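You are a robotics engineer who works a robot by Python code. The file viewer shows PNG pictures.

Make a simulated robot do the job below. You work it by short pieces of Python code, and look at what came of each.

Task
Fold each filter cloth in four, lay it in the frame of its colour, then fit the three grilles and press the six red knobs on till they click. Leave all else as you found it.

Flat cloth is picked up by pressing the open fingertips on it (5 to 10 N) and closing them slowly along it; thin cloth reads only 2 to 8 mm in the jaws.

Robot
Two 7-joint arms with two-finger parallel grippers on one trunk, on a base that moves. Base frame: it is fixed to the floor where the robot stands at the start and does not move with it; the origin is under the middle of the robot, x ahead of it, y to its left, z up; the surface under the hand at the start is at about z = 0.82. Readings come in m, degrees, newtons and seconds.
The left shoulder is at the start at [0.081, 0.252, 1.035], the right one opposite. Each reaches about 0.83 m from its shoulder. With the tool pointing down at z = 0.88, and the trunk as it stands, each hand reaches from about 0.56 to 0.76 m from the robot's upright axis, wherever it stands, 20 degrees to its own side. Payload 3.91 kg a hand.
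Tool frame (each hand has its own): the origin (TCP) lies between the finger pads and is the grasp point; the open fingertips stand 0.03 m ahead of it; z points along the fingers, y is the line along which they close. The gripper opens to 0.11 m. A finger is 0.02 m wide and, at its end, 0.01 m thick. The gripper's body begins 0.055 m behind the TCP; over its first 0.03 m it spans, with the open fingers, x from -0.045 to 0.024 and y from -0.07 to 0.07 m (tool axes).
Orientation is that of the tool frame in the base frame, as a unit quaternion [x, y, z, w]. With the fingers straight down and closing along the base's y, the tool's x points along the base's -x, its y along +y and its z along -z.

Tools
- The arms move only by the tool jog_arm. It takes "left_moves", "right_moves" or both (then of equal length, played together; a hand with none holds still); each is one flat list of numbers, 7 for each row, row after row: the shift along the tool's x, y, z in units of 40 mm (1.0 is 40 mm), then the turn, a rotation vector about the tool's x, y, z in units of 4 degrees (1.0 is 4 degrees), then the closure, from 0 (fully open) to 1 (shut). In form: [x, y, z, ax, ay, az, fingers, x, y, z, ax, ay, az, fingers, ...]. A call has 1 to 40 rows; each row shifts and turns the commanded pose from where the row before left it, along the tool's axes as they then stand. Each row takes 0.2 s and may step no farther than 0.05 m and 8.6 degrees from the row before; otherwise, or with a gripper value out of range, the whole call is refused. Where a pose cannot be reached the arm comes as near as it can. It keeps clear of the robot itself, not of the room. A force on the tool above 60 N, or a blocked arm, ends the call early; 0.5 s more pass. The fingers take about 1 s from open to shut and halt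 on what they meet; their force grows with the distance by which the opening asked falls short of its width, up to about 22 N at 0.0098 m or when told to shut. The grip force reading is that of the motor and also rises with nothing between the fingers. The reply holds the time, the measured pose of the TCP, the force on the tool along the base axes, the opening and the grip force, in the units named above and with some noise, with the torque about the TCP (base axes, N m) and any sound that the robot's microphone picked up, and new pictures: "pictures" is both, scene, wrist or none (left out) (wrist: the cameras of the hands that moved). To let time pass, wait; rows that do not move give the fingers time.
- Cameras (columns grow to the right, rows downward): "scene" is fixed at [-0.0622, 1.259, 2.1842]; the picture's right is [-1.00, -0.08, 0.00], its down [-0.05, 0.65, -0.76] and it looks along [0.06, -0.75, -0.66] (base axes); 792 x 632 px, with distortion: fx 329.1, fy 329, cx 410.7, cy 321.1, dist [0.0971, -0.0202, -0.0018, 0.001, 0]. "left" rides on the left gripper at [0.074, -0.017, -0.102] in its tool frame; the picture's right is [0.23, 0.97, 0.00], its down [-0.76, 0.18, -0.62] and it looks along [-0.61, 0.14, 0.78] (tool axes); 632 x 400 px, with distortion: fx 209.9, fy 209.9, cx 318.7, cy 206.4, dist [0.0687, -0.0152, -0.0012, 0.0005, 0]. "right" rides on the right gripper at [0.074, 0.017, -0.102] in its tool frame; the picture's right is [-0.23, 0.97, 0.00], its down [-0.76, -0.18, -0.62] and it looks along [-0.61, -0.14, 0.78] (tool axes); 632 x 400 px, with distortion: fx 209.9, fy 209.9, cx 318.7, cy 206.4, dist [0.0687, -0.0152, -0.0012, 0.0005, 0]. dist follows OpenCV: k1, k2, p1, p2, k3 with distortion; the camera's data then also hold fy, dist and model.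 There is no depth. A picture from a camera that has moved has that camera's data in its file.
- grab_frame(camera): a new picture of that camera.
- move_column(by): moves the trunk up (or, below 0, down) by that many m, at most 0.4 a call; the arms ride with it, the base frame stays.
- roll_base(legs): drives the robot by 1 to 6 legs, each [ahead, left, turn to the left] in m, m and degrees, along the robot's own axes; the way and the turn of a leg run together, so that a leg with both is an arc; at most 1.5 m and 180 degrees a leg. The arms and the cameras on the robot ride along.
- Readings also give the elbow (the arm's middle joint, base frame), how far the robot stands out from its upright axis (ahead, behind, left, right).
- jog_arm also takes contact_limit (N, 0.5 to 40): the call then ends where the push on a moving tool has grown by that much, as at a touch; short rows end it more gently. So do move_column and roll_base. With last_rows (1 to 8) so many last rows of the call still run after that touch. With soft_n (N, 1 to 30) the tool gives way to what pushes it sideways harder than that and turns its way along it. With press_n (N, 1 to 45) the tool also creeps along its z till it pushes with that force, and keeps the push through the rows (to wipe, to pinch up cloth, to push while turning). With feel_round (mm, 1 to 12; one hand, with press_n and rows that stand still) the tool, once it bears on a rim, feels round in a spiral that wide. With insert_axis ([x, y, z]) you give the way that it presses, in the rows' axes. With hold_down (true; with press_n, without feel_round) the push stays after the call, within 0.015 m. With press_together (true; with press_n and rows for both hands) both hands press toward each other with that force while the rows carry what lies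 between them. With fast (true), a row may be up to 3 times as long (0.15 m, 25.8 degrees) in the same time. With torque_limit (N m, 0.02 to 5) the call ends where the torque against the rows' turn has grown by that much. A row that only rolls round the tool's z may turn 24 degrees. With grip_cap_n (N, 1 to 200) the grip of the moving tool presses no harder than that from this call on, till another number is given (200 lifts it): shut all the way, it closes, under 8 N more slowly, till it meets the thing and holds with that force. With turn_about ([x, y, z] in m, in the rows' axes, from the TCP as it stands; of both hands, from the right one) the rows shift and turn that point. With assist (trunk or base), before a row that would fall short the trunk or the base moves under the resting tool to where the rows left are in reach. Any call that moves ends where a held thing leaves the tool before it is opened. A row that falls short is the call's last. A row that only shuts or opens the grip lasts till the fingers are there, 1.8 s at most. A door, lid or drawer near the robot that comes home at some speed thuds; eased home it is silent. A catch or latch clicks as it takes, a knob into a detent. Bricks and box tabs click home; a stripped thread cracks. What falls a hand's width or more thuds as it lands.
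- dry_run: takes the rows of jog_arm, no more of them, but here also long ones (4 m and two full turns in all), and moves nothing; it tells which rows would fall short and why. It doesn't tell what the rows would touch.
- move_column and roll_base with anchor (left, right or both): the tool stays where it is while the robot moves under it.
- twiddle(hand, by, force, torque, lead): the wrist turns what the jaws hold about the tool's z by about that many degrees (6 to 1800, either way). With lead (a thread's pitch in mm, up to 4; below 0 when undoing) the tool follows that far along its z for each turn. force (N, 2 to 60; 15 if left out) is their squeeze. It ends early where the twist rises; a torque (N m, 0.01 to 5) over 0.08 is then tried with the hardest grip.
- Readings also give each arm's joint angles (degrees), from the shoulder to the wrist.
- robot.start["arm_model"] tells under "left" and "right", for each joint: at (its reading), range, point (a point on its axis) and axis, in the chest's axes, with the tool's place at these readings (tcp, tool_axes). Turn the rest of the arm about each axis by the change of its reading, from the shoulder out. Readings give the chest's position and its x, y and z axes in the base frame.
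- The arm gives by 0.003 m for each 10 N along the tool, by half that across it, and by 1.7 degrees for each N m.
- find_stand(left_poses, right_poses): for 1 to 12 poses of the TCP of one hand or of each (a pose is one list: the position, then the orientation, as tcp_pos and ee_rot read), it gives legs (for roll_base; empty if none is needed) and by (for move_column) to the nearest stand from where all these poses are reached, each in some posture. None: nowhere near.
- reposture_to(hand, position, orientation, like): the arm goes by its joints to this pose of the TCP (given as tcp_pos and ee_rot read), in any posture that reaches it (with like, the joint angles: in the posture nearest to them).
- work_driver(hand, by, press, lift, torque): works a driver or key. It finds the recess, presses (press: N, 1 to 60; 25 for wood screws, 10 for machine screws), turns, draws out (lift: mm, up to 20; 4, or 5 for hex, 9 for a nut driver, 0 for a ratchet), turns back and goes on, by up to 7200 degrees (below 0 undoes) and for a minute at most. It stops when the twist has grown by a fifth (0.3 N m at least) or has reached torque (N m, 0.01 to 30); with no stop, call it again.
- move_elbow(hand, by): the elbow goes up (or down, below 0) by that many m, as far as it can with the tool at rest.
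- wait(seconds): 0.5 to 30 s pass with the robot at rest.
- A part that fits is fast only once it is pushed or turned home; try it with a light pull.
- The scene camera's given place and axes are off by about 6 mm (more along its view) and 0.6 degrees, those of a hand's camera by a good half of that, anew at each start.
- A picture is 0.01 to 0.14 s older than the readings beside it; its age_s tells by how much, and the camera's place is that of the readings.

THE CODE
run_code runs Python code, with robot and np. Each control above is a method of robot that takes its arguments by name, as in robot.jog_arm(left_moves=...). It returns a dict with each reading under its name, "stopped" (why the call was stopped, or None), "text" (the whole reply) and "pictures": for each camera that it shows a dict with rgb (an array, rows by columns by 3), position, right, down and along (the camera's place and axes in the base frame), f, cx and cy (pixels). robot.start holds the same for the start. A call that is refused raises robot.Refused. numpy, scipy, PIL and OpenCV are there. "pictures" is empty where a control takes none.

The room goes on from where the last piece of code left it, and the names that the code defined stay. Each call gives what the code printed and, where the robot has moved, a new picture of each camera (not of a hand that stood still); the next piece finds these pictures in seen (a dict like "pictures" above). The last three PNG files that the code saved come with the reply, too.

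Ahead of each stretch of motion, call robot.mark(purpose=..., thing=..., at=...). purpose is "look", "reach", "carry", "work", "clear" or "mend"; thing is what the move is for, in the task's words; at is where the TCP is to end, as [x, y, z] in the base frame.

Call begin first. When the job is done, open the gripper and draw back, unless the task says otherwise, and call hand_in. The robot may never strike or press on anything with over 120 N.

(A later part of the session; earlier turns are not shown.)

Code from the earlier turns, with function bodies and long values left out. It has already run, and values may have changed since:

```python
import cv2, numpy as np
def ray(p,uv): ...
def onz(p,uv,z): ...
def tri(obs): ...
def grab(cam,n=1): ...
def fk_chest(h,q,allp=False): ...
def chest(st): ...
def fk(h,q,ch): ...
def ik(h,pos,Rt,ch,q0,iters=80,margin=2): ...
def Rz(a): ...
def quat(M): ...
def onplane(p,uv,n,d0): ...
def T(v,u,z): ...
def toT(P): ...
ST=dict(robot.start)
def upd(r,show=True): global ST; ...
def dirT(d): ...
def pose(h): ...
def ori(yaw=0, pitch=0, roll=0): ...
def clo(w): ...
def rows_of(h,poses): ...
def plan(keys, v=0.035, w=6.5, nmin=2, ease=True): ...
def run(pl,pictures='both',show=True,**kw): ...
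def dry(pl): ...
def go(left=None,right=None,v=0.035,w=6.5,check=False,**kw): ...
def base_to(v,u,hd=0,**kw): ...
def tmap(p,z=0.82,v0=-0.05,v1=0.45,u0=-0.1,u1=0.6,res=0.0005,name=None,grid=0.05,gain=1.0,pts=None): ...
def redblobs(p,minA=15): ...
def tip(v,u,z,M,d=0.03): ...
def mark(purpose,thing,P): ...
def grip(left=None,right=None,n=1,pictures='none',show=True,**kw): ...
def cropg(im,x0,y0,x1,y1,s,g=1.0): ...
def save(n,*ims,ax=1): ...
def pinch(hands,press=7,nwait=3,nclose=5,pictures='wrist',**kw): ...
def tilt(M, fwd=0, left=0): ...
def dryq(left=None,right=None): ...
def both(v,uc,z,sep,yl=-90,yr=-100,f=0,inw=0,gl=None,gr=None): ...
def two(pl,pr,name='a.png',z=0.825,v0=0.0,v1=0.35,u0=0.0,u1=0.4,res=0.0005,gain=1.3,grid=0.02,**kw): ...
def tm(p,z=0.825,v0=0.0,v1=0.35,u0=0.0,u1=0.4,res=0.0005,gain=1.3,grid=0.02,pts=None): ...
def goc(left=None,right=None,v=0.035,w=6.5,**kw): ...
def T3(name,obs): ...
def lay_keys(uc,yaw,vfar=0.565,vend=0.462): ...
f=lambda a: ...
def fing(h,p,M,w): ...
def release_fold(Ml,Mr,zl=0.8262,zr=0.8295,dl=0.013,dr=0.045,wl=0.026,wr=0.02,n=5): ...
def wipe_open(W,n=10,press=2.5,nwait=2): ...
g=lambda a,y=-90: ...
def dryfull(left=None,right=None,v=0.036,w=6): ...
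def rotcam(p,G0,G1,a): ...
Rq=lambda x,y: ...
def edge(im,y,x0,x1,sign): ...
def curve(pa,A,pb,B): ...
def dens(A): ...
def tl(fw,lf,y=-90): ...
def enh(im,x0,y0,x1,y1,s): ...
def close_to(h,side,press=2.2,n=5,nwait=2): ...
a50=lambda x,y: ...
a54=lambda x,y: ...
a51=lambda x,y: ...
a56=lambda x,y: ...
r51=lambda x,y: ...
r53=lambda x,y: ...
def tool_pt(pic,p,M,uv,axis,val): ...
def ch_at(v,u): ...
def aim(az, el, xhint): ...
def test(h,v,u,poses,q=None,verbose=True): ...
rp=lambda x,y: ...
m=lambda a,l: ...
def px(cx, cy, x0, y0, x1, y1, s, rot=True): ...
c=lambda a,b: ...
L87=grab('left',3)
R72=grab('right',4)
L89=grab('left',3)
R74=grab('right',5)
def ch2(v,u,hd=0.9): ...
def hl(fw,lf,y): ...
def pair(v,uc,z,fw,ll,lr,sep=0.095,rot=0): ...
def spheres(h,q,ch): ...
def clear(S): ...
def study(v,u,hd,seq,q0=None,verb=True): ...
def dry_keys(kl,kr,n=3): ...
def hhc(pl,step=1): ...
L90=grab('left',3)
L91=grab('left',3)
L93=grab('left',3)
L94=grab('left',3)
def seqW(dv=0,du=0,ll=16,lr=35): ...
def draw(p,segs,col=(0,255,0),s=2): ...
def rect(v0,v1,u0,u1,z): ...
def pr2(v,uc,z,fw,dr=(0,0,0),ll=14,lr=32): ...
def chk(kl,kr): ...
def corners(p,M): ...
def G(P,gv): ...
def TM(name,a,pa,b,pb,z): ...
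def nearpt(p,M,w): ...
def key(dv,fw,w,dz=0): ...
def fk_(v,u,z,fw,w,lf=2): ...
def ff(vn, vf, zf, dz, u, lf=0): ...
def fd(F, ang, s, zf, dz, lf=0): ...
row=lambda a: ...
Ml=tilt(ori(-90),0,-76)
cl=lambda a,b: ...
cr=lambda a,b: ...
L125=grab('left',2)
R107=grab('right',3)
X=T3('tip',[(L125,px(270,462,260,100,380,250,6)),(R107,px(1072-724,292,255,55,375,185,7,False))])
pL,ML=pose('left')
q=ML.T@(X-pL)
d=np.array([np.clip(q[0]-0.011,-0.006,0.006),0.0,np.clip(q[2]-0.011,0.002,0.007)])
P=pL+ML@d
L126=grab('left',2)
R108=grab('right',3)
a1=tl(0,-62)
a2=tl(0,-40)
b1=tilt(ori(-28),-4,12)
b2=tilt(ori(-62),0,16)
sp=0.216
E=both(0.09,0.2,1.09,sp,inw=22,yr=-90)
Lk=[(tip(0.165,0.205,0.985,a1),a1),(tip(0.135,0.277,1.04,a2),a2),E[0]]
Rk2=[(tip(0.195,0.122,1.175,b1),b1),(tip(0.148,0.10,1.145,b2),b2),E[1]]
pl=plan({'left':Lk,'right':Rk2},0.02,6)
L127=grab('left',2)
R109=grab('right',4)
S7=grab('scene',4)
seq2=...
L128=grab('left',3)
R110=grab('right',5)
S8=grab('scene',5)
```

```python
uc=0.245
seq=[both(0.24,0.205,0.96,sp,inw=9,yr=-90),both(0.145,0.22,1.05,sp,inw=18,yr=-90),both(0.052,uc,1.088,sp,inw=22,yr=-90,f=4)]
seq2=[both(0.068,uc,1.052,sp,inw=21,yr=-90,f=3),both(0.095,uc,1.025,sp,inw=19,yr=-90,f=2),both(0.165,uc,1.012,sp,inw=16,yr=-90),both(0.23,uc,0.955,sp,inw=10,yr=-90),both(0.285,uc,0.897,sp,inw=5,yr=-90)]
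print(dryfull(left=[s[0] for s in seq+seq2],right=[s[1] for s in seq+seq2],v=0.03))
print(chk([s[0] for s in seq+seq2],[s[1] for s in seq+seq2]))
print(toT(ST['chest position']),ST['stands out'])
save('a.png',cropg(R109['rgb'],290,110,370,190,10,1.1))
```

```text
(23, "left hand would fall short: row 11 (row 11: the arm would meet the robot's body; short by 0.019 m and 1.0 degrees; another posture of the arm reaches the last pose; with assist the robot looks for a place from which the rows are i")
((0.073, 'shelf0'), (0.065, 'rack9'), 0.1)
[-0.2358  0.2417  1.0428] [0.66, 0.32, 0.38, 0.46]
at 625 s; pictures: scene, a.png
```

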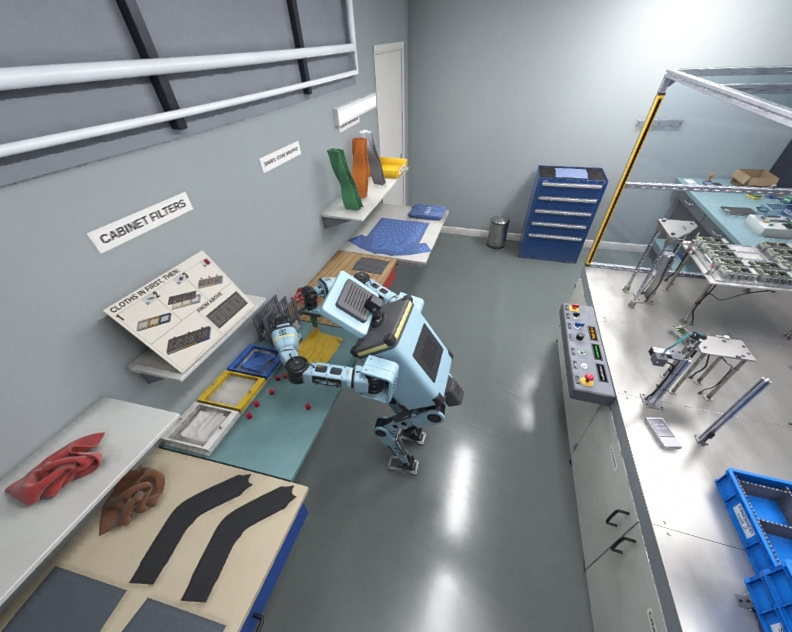

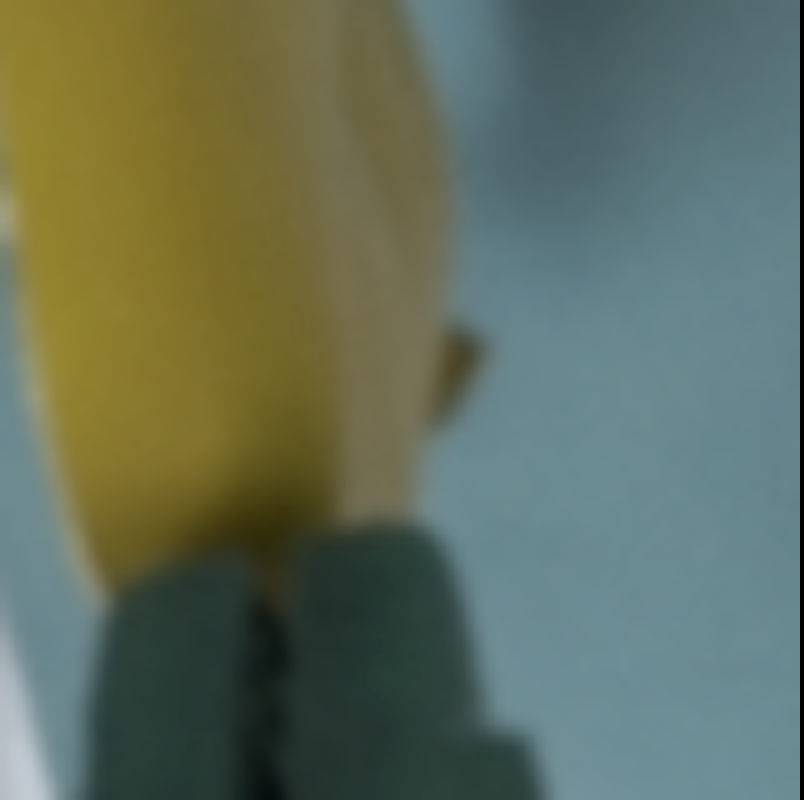

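```python
for v0,f0 in[(0.055,-6),(0.062,-5),(0.07,-4),(0.08,0)]:
    seq=[both(0.24,0.205,0.96,sp,inw=9,yr=-90),both(0.15,0.22,1.05,sp,inw=18,yr=-90,f=f0/2),both(v0,uc,1.088,sp,inw=22,yr=-90,f=f0)]
    seq2=[both(v0+0.016,uc,1.052,sp,inw=21,yr=-90,f=f0),both(v0+0.042,uc,1.025,sp,inw=19,yr=-90,f=f0/2),both(v0+0.112,uc,1.012,sp,inw=16,yr=-90),both(v0+0.177,uc,0.955,sp,inw=10,yr=-90),both(v0+0.232,uc,0.897,sp,inw=5,yr=-90)]
    t=dryfull(left=[s[0] for s in seq+seq2],right=[s[1] for s in seq+seq2],v=0.03); print(v0,f0,t)
    if t[1].startswith('every'): break
```

```text
0.055 -6 (23, 'every row is in reach')
at 625 s; pictures: scene
```

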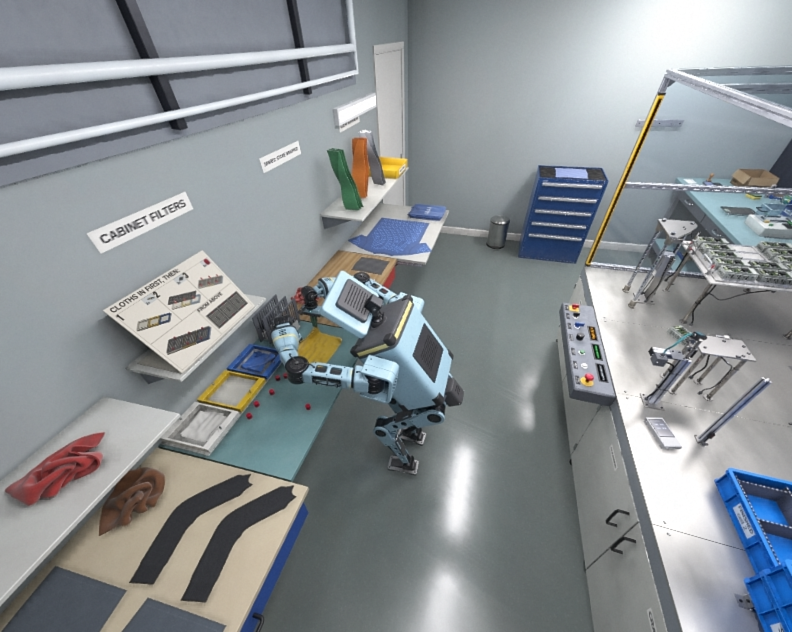

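```python
mark('mend','yellow filter cloth, lay it again without the tucked corner',seq2[-1][0][0])
r=goc(left=[s[0] for s in seq],right=[s[1] for s in seq],v=0.025,show=False,pictures='none')
upd(robot.wait(seconds=0.8),False)
a=np.rot90(cropg(grab('left',1)['rgb'],220,0,420,250,3,1.0),2); b=np.rot90(cropg(grab('right',2)['rgb'],220,0,420,250,3,1.0),2)
r=goc(left=[s[0] for s in seq2],right=[s[1] for s in seq2],v=0.02)
L129=grab('left',3);R111=grab('right',5);S8=grab('scene',5)
two(L129,R111,v1=0.38,u0=0.04,u1=0.44,gain=1.0)
save('b.png',a,b,cropg(S8['rgb'],280,295,380,395,7))
```

```text
t 633.7 stopped: None
  left vuz [0.2878 0.3544 0.9274] zdir [ 0.01 -0.09 -1.  ] F [-0.4, -0.7, -0.6] open 0.002 gf 22.1 q [131  24 -85  80  97 -94 -34]
  right vuz [0.2871 0.1344 0.9261] zdir [ 0.    0.09 -1.  ] F [0.3, 0.0, 0.3] open 0.002 gf 19.3 q [135  25 -92  81 -78  90 -34]
  | left joints allow a turn about the tool's z of: [130.0, -210.0]
  | right joints allow a turn about the tool's z of: [210.0, -140.0]
at 634 s; pictures: scene, right, left, a.png, b.png
```

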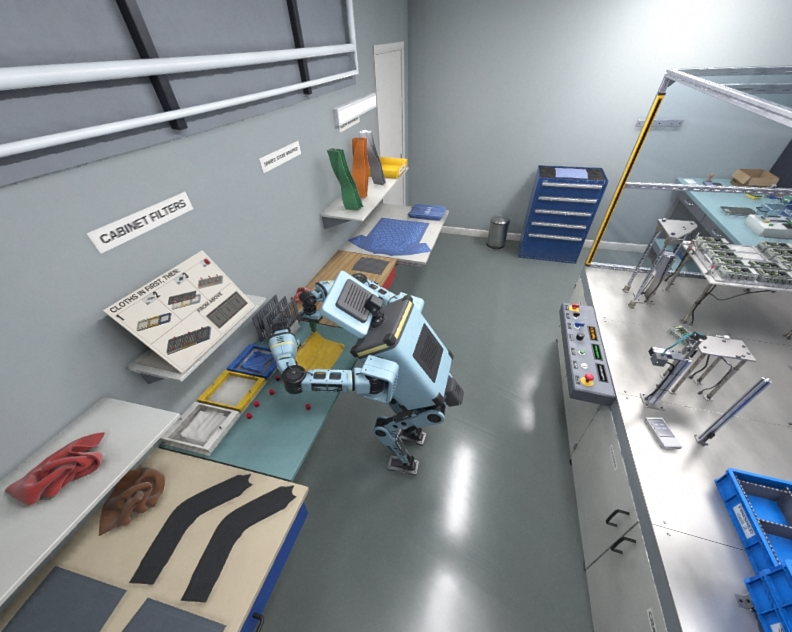

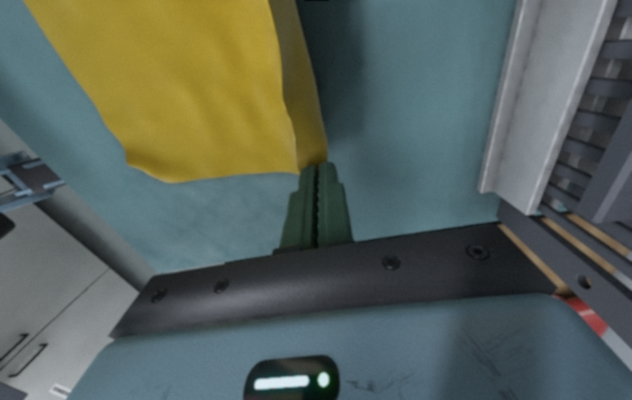

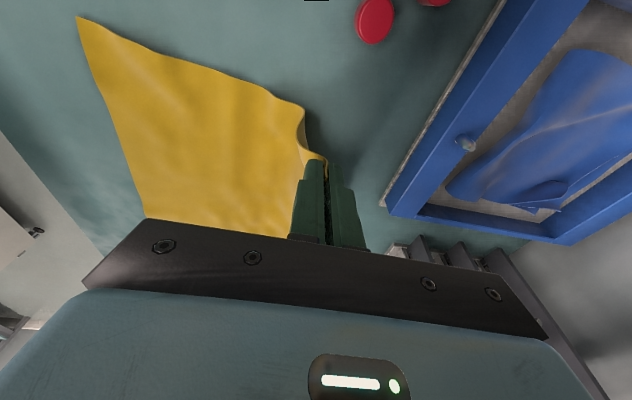

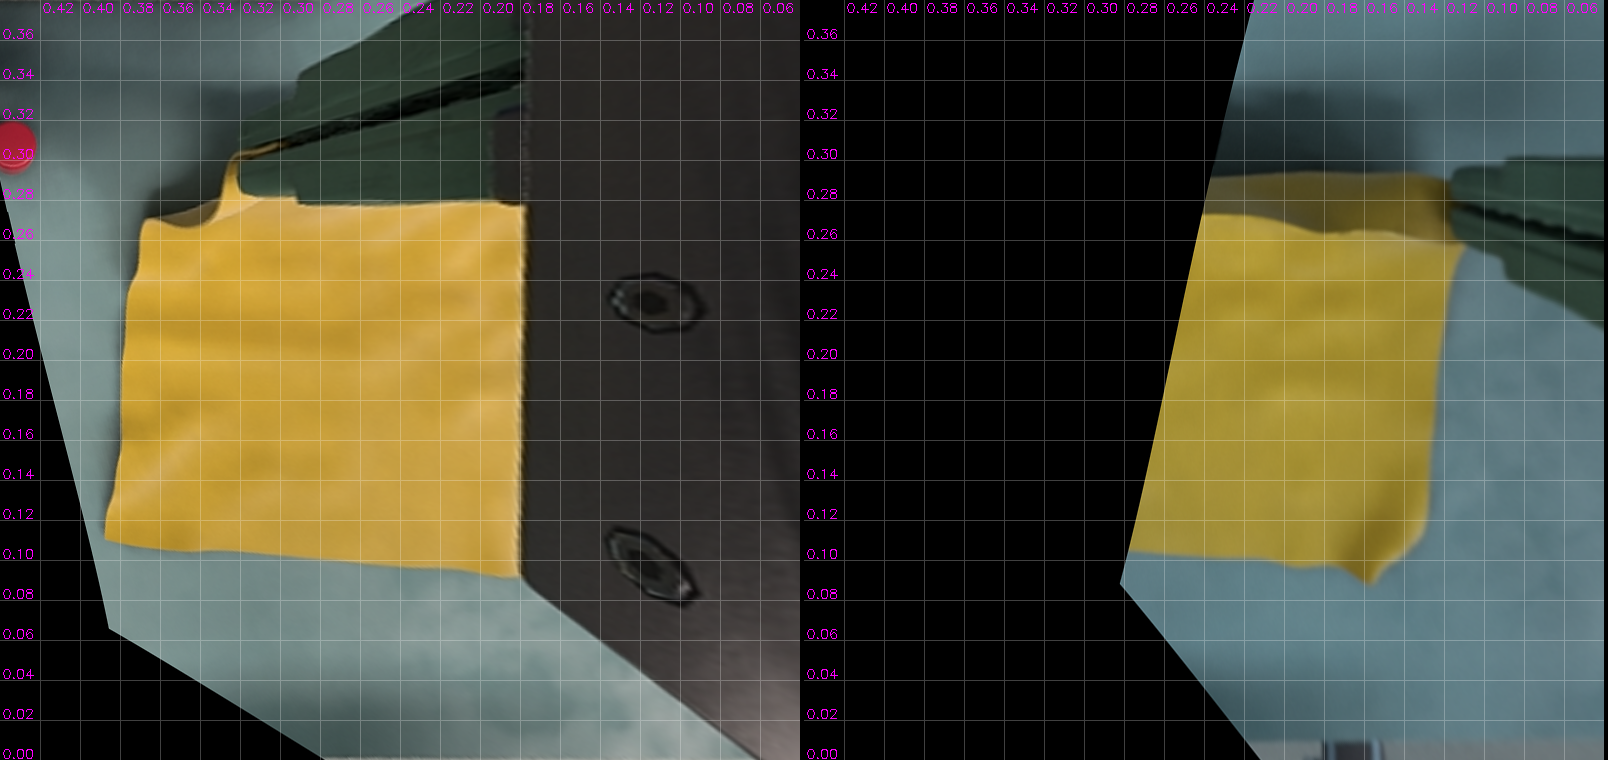

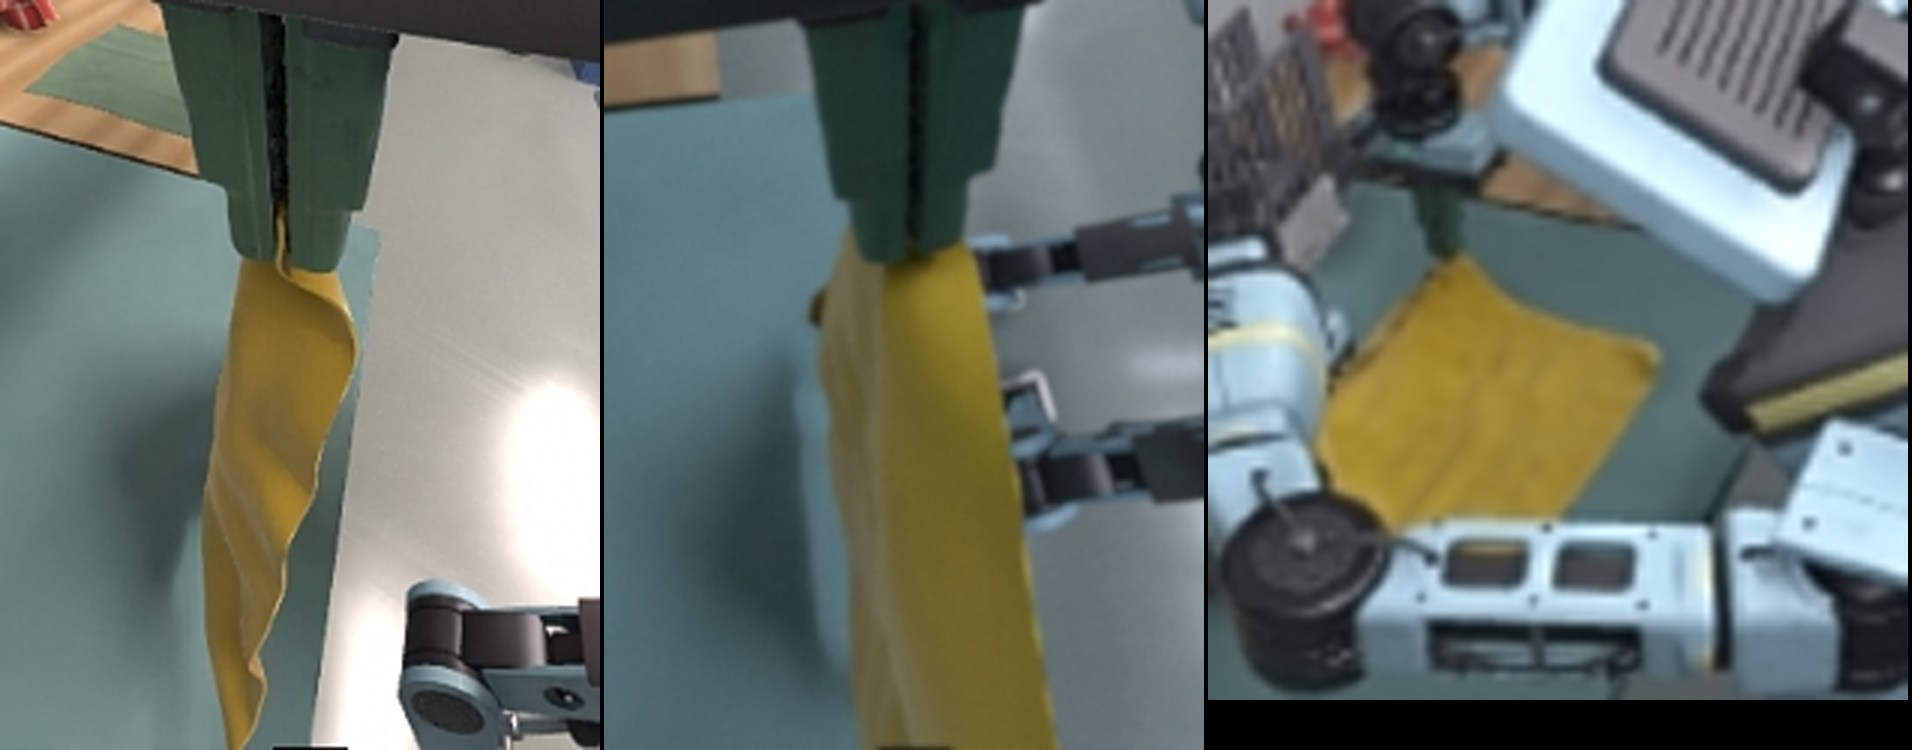

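```python
two(L87,R72,name='a.png',v0=0.06,v1=0.3,u0=0.04,u1=0.40,gain=1.0,z=0.826)
two(L89,R74,name='b.png',v0=0.06,v1=0.3,u0=0.04,u1=0.40,gain=1.0,z=0.828)
save('c.png',cropg(R111['rgb'],100,120,220,200,9,1.0),cropg(R110['rgb'],110,120,230,200,9,1.0))
```

```text
at 634 s; pictures: a.png, b.png
```

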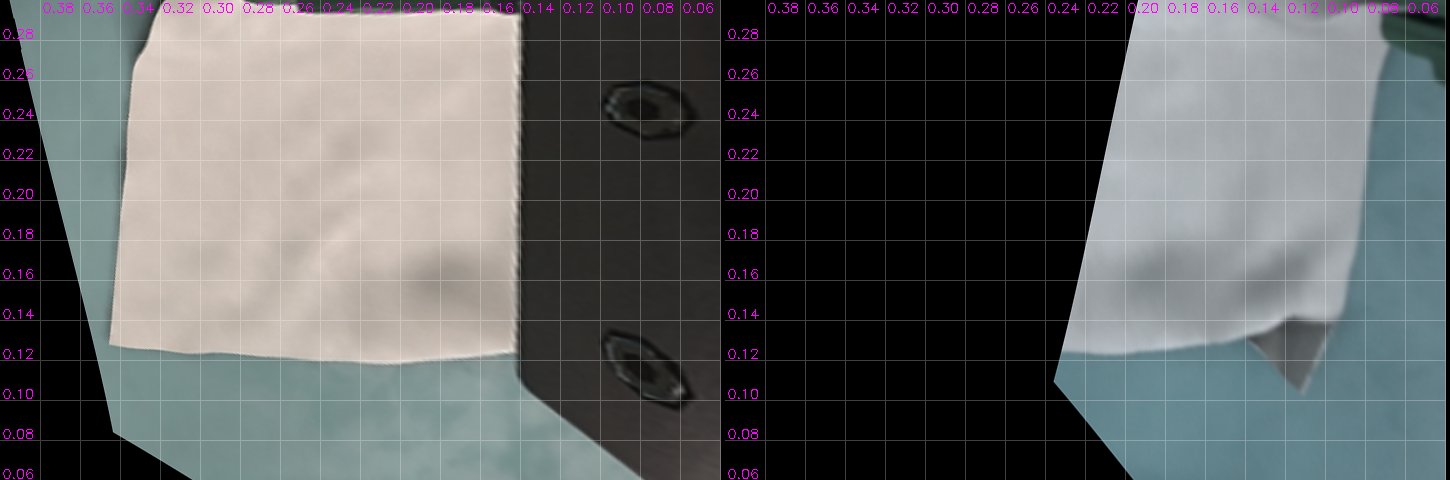

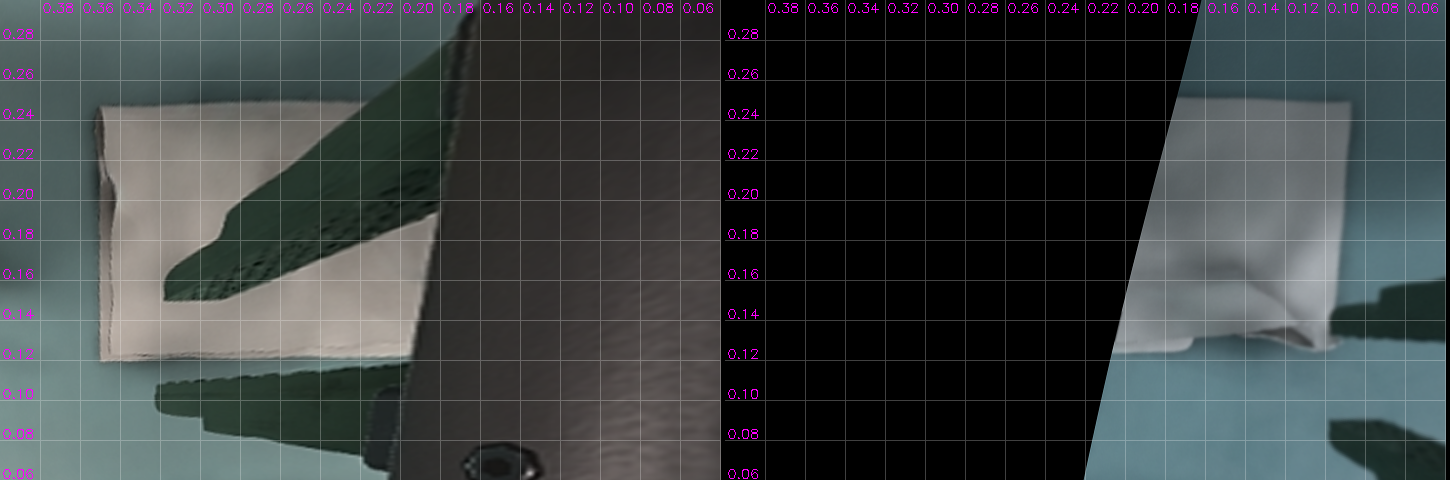

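```python
kl=[(tip(0.262,0.362,0.922,tl(4,-5)),tl(4,-5)),(tip(0.217,0.369,0.915,tl(8,-6)),tl(8,-6)),(tip(0.162,0.373,0.872,tl(12,-6)),tl(12,-6)),(tip(0.134,0.3745,0.846,tl(16,-5)),tl(16,-5)),(tip(0.131,0.3745,0.836,tl(18,-5)),tl(18,-5))]
kr=[(tip(0.256,0.143,0.922,tl(2,5)),tl(2,5)),(tip(0.208,0.149,0.915,tl(2,5)),tl(2,5)),(tip(0.147,0.153,0.875,tl(1,4)),tl(1,4)),(tip(0.120,0.153,0.853,tl(0,3)),tl(0,3)),(tip(0.122,0.153,0.842,tl(0,3)),tl(0,3))]
mark('work','yellow filter cloth, first fold',kl[-1][0])
r=goc(left=kl,right=kr,v=[0.02,0.022,0.02,0.014,0.007])
L130=grab('left',3);R112=grab('right',5)
two(L130,R112,v0=0.04,v1=0.28,u0=0.08,u1=0.44,gain=1.0,z=0.828)
save('b.png',np.rot90(cropg(L130['rgb'],200,40,460,250,3.5,1.0),2),np.rot90(cropg(R112['rgb'],200,20,460,230,3.5,1.0),2))
```

```text
t 636.8 stopped: None
  left vuz [0.1217 0.3774 0.8652] zdir [ 0.3  -0.09 -0.95] F [-0.5, -0.7, -0.6] open 0.002 gf 22.0 q [126  43 -90 135  75 -85   2]
  right vuz [0.1214 0.1515 0.8724] zdir [-0.    0.06 -1.  ] F [0.6, -0.1, 0.4] open 0.002 gf 19.8 q [134  33 -96 120 -82  82  -3]
  | left joints allow a turn about the tool's z of: [180.0, -180.0]
  | right joints allow a turn about the tool's z of: [190.0, -170.0]
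at 637 s; pictures: scene, right, left, a.png, b.png
```

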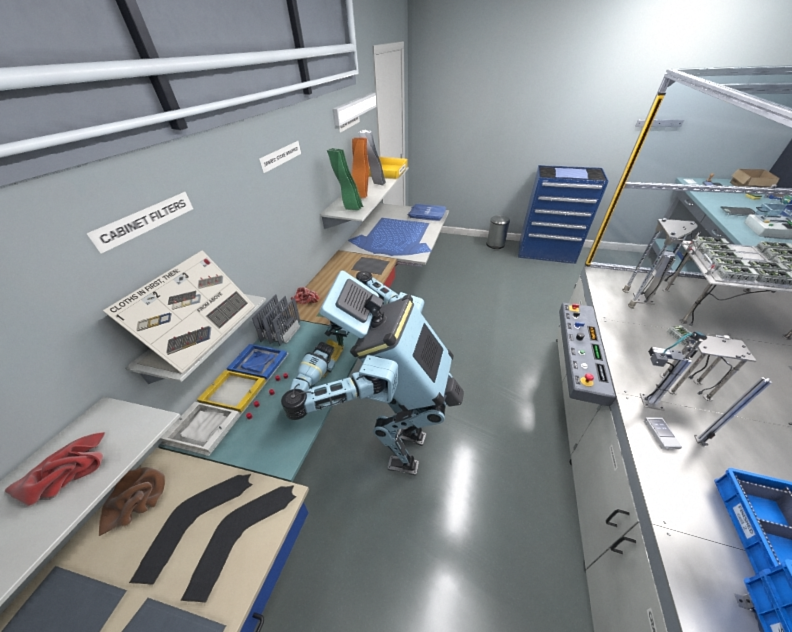

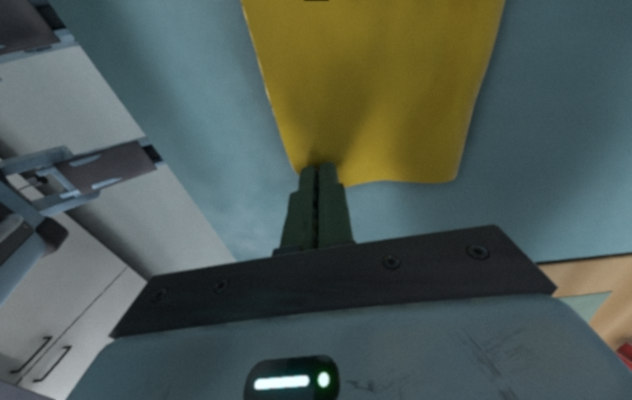

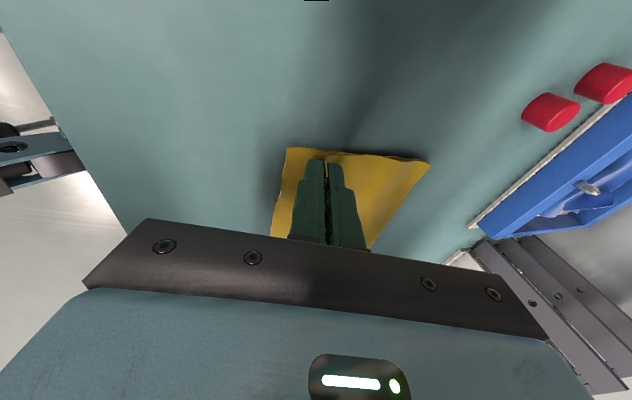

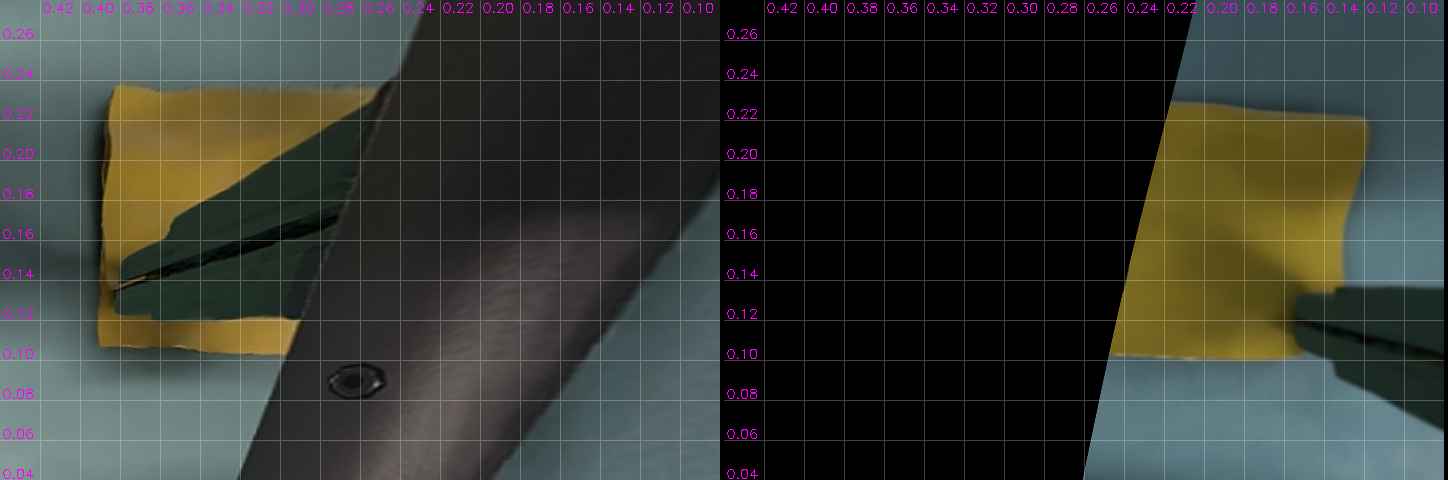

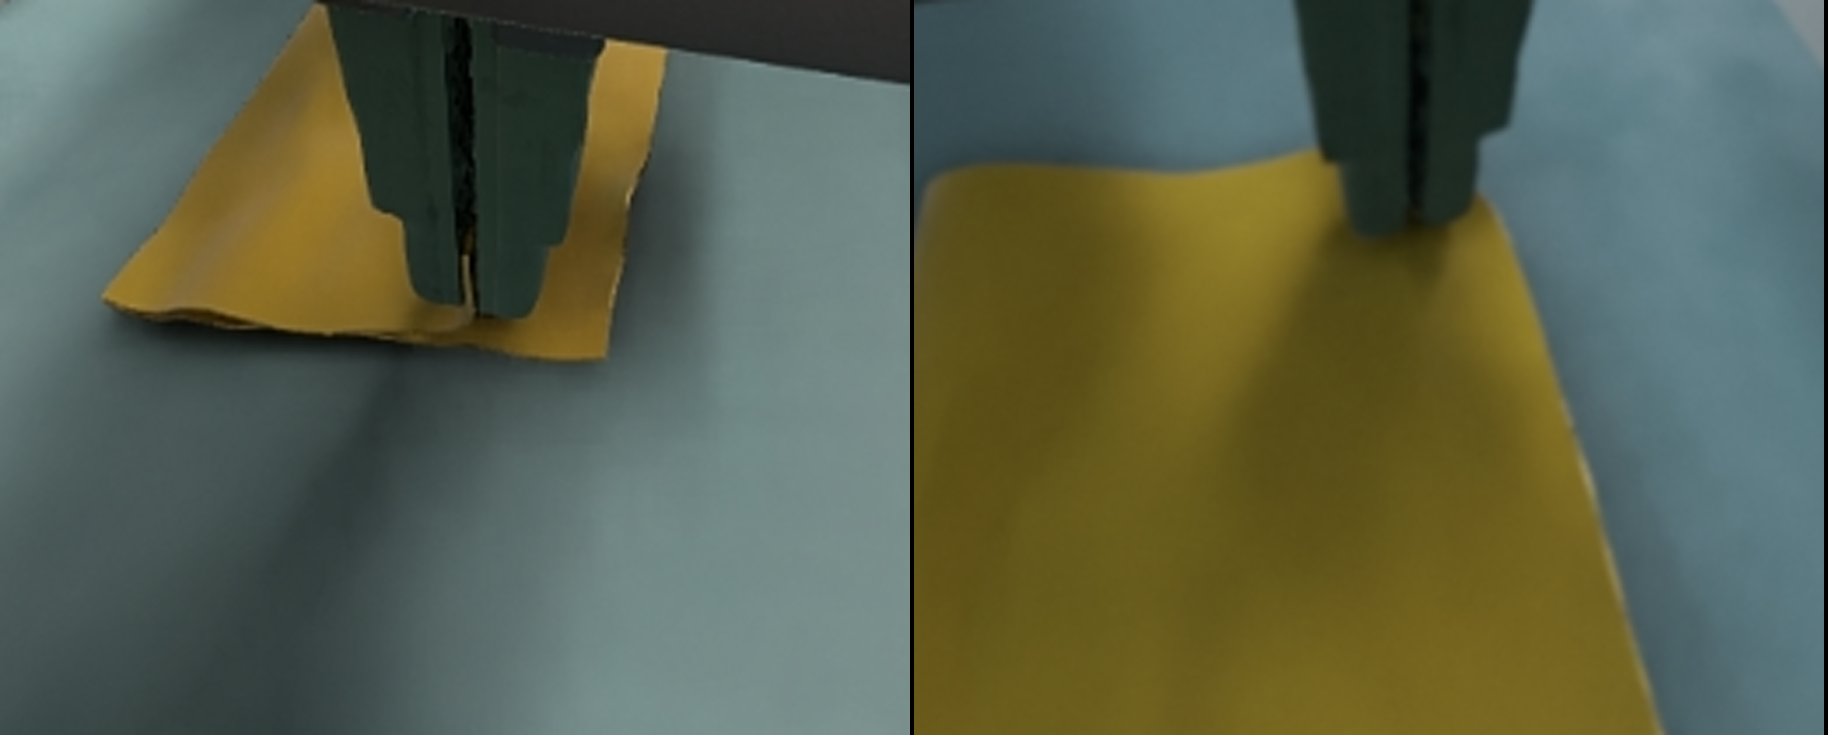

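```python
kl=[(tip(0.126,0.3765,0.835,tl(18,-5)),tl(18,-5),1.0),(tip(0.116,0.3765,0.8345,tl(15,-5)),tl(15,-5),clo(0.022)),(tip(0.101,0.3765,0.835,tl(11,-5)),tl(11,-5),clo(0.026)),(tip(0.094,0.377,0.875,tl(8,-5)),tl(8,-5),clo(0.026))]
kr=[(tip(0.116,0.155,0.843,tl(0,3)),tl(0,3),1.0),(tip(0.114,0.155,0.843,tl(0,3)),tl(0,3),clo(0.022)),(tip(0.104,0.155,0.846,tl(0,3)),tl(0,3),clo(0.028)),(tip(0.092,0.152,0.88,tl(0,3)),tl(0,3),clo(0.028))]
mark('clear','yellow filter cloth',kl[-1][0])
r=goc(left=kl,right=kr,v=[0.005,0.003,0.008,0.02])
L131=grab('left',3);R113=grab('right',5)
two(L131,R113,v0=0.04,v1=0.28,u0=0.08,u1=0.44,gain=1.0,z=0.828)
save('b.png',np.rot90(cropg(L131['rgb'],220,40,480,250,3.5,1.0),2),np.rot90(cropg(R113['rgb'],220,0,480,230,3.5,1.0),2))
```

```text
t 639.3 stopped: None
  left vuz [0.0891 0.3797 0.9053] zdir [ 0.15 -0.09 -0.99] F [-0.5, -0.2, -0.7] open 0.0258 gf 0.0 q [131  44 -85 134  92 -89   1]
  right vuz [0.092  0.1504 0.91  ] zdir [ 0.    0.05 -1.  ] F [0.7, 0.0, 0.0] open 0.0286 gf 0.1 q [139  34 -94 125 -77  84   1]
  | left joints allow a turn about the tool's z of: [170.0, -170.0]
  | right joints allow a turn about the tool's z of: [180.0, -170.0]
at 639 s; pictures: scene, right, left, a.png, b.png
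```

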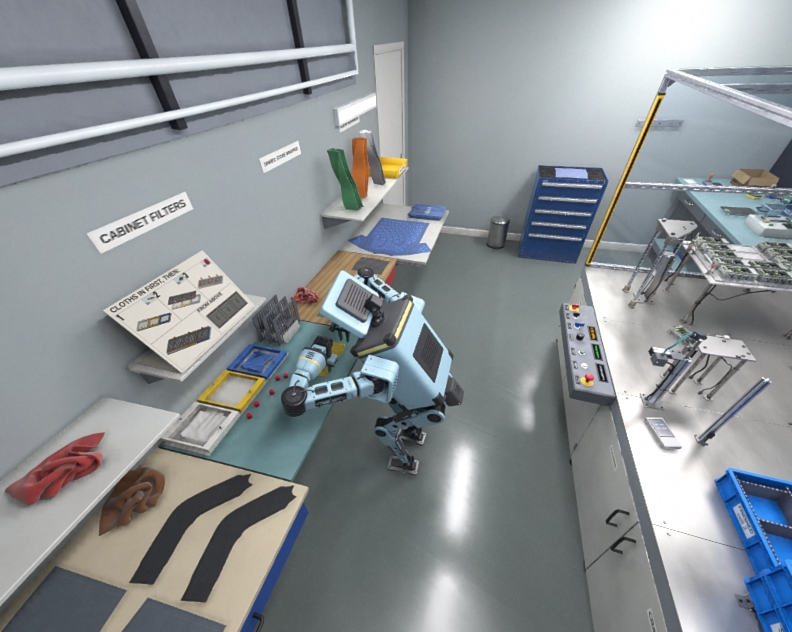

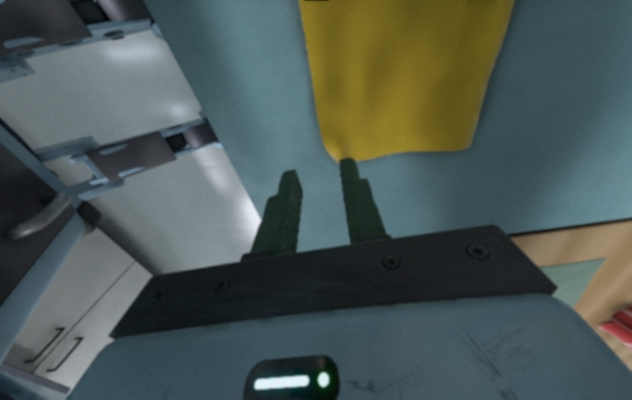

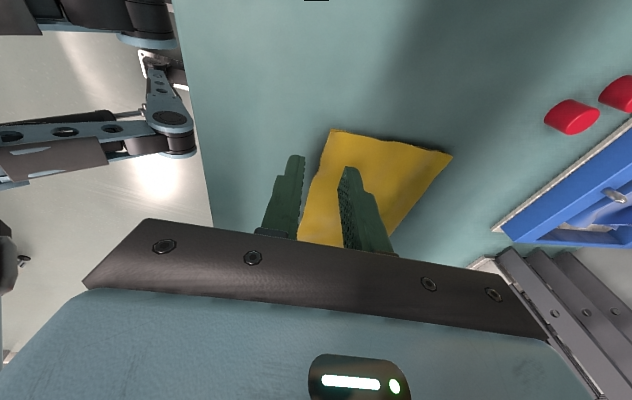

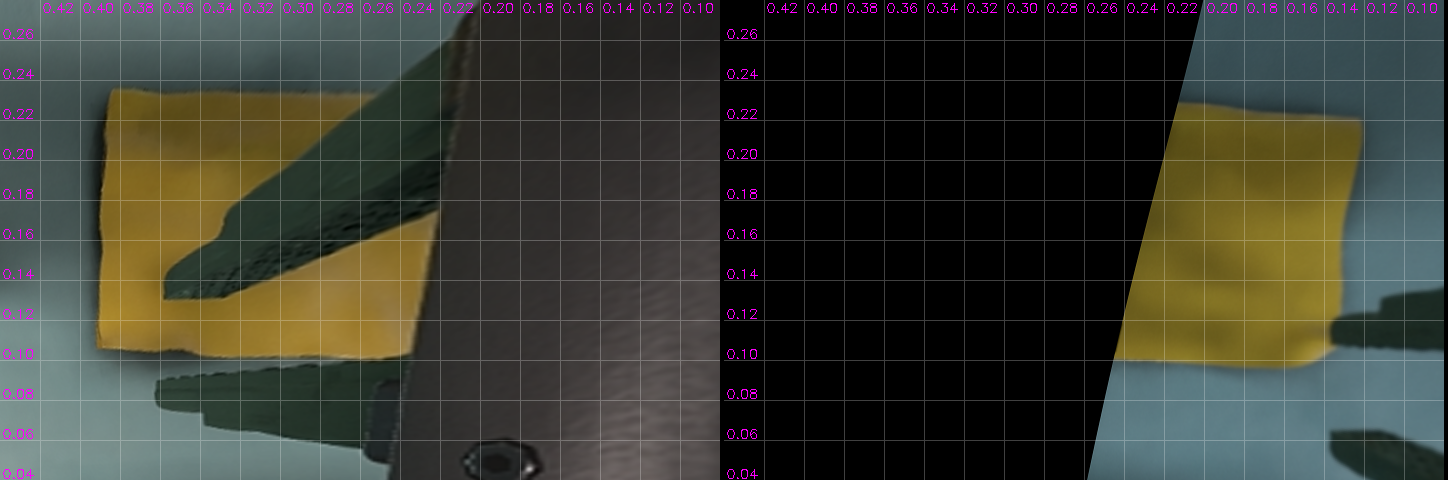

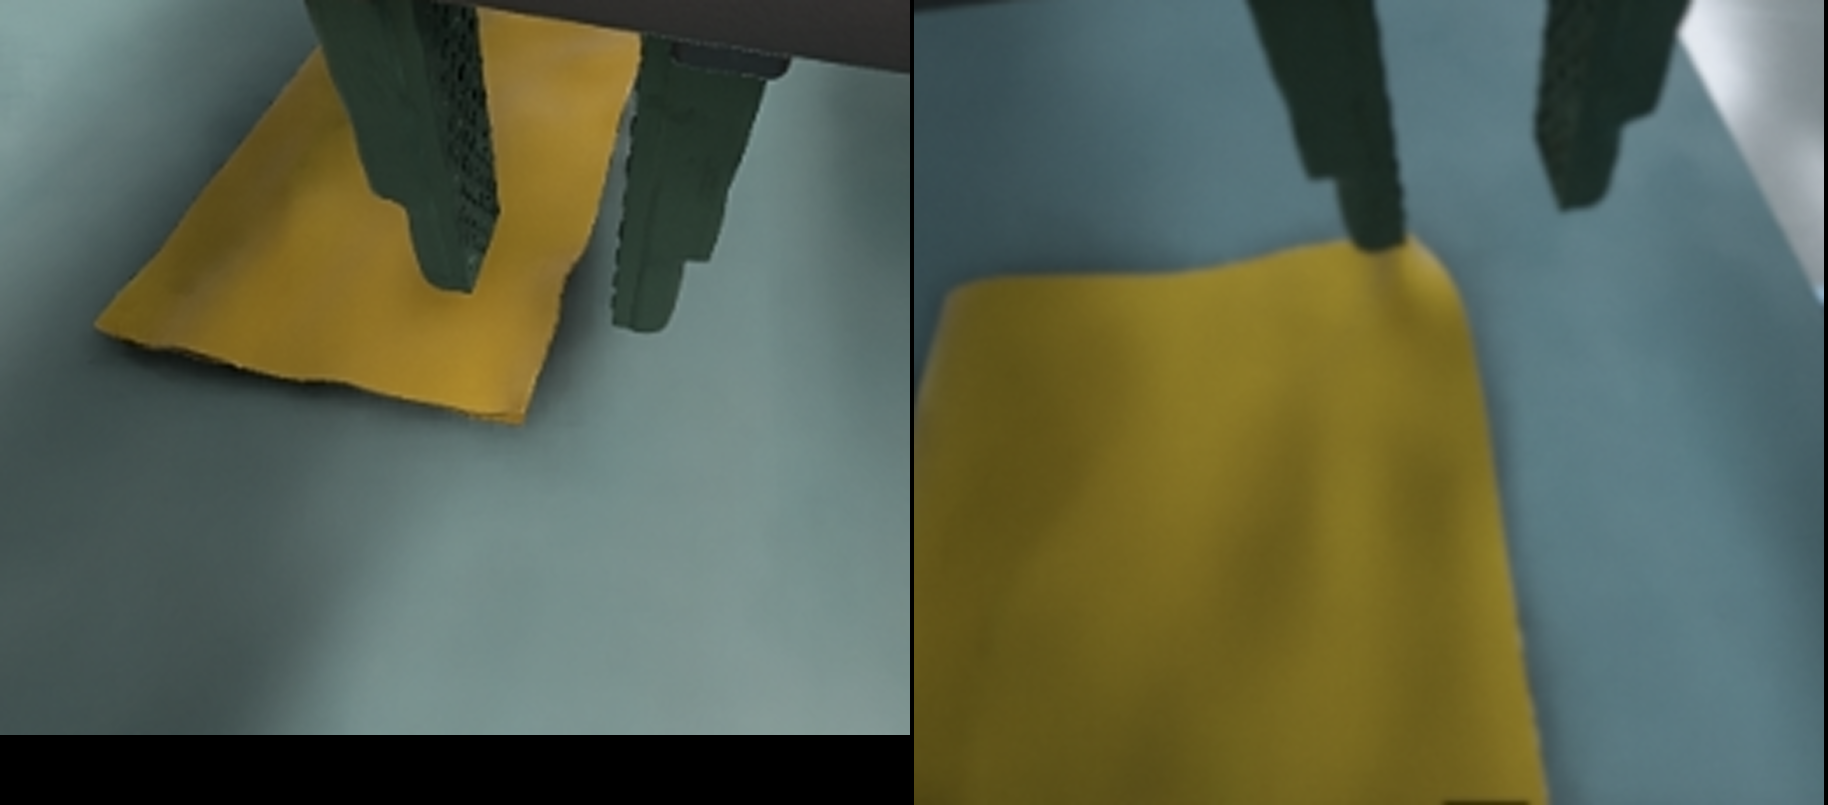

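```python
Ml=pair(0.185,0.32,0.827,0,-7,11,0.096,90)[0][1]
p1=fing('left',tip(0.1355,0.3165,0.8285,Ml),Ml,0.043); Ml2=tilt(ori(0),1,-2.5)
p2=fing('left',tip(0.1425,0.3245,0.828,Ml2),Ml2,0.043)
kw=dict(v0=0.10,v1=0.26,u0=0.26,u1=0.38,gain=1.0,z=0.827,res=0.00025)
save('a.png',tm(L90,pts=p1,**kw),tm(L93,pts=p2,**kw))
save('b.png',np.rot90(cropg(L91['rgb'],220,60,440,250,3.5,1.0),2),np.rot90(cropg(L94['rgb'],220,60,440,250,3.5,1.0),2))
```

```text
at 639 s; pictures: a.png, b.png
```

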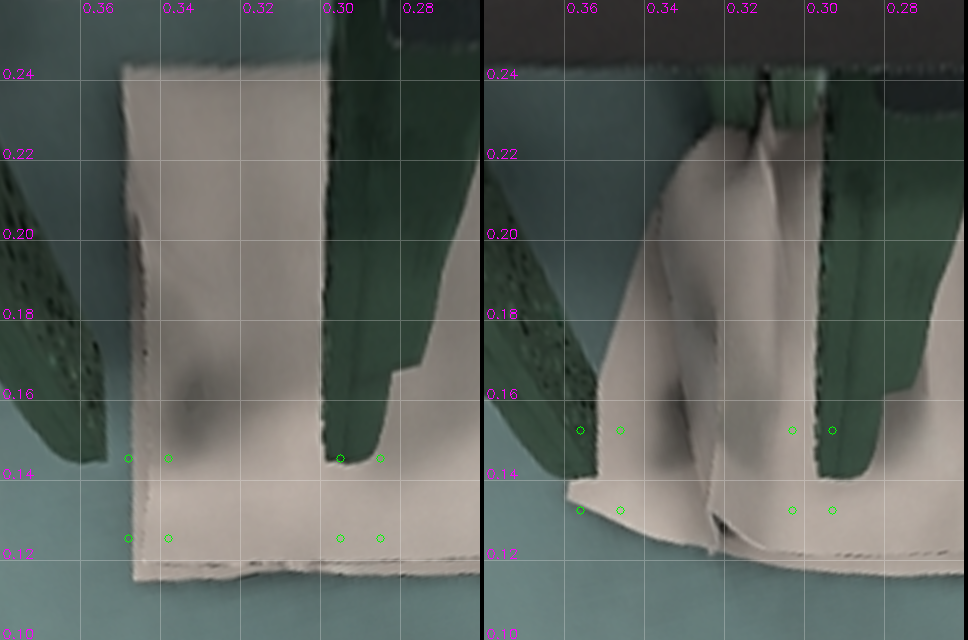

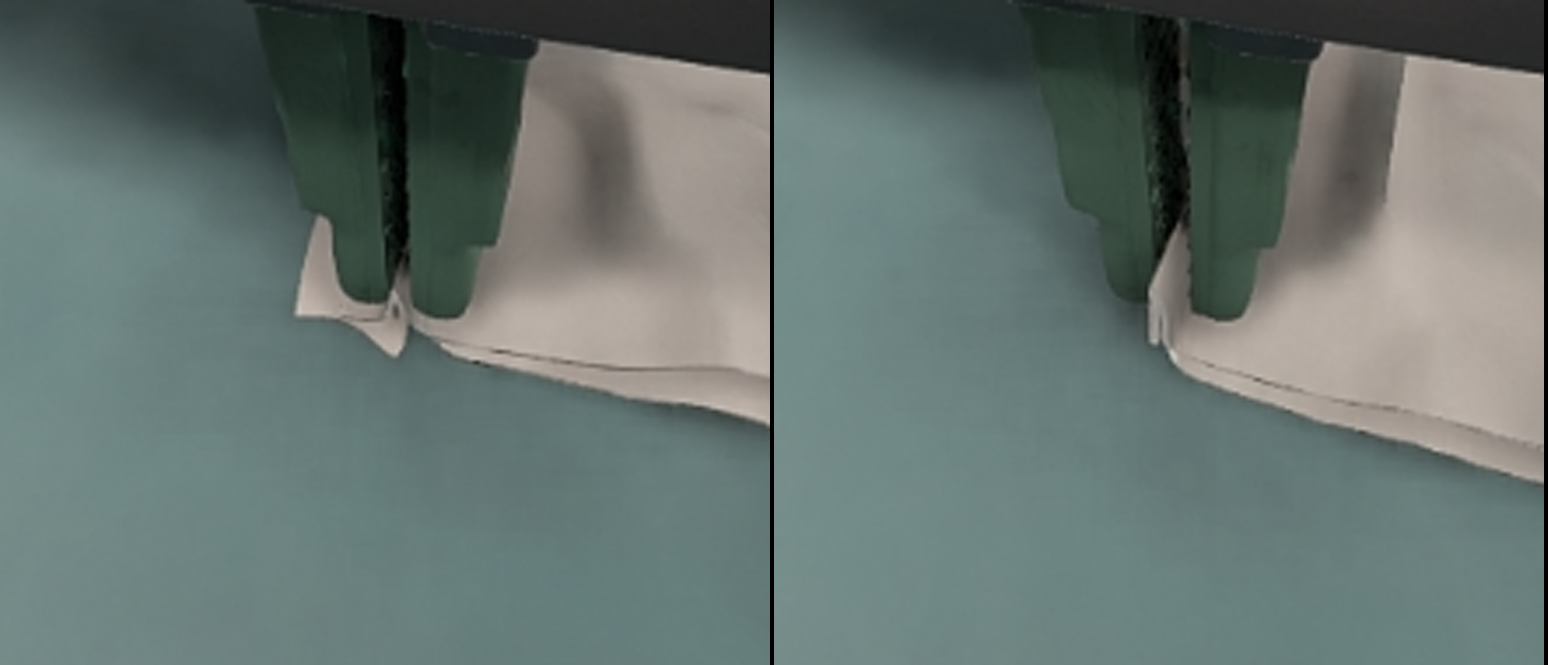

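```python
vc,uc0=0.1725,0.355
gl,gr=clo(0.046),clo(0.043)
for ll,lr in[(-1,17),(-2,16),(-3,15)]:
    PK=[pair(vc,uc0,0.858,0,ll,lr,0.096,90),pair(vc,uc0,0.827,0,ll,lr,0.096,90)]
    kl=[(tip(0.095,0.372,0.885,hl(5,-3,-50)),hl(5,-3,-50),clo(0.035)),(tip(0.11,0.36,0.872,tilt(ori(-8),3,0)),tilt(ori(-8),3,0),gl),PK[0][0]+(gl,)]
    kr=[(tip(0.16,0.19,0.90,tilt(ori(-128),-6,3)),tilt(ori(-128),-6,3),clo(0.035)),(tip(0.225,0.29,0.885,tilt(ori(-170),-lr,0)),tilt(ori(-170),-lr,0),gr),PK[0][1]+(gr,)]
    print(ll,lr,dryfull(left=kl+[PK[1][0]],right=kr+[PK[1][1]],v=0.03,w=7),min(hhc(plan({'left':kl+[PK[1][0]],'right':kr+[PK[1][1]]},0.028,7))))
ch=chest(ST)
print(ik('right',*PK[1][1],ch,[134,20,-90,80,-80,90,60],iters=200), ik('left',*PK[1][0],ch,[131,30,-85,120,92,-89,80],iters=200))
```

```text
-1 17 (17, "right hand would fall short: row 15 (row 15: the arm would meet the robot's body; short by 0.018 m and 3.0 degrees; no clear posture reaches the last pose from here; it does with the base 0.1 m ahead and 0.0 to the left; it does w") (0.009, 0, 2)
-2 16 (17, "right hand would fall short: row 15 (row 15: the arm would meet the robot's body; short by 0.026 m and 4.0 degrees; no clear posture reaches the last pose from here; it does with the base 0.1 m ahead and 0.0 to the left; it does w") (0.011, 0, 2)
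-3 15 (17, "right hand would fall short: row 15 (row 15: the arm would meet the robot's body; short by 0.009 m and 1.0 degrees; another posture of the arm reaches the last pose; with assist the robot looks for a place from which the rows are ") (0.013, 0, 2)
(array([125.9536, -14.6069, -92.9118,  44.5982, -73.2011,  96.5384,  60.2134]), np.float64(0.00011600664096942486)) (array([126.6871,  34.6139, -90.4975, 122.2714,  89.4945, -89.555 ,  87.2091]), np.float64(9.046002111469147e-05))
at 639 s; pictures: scene
```

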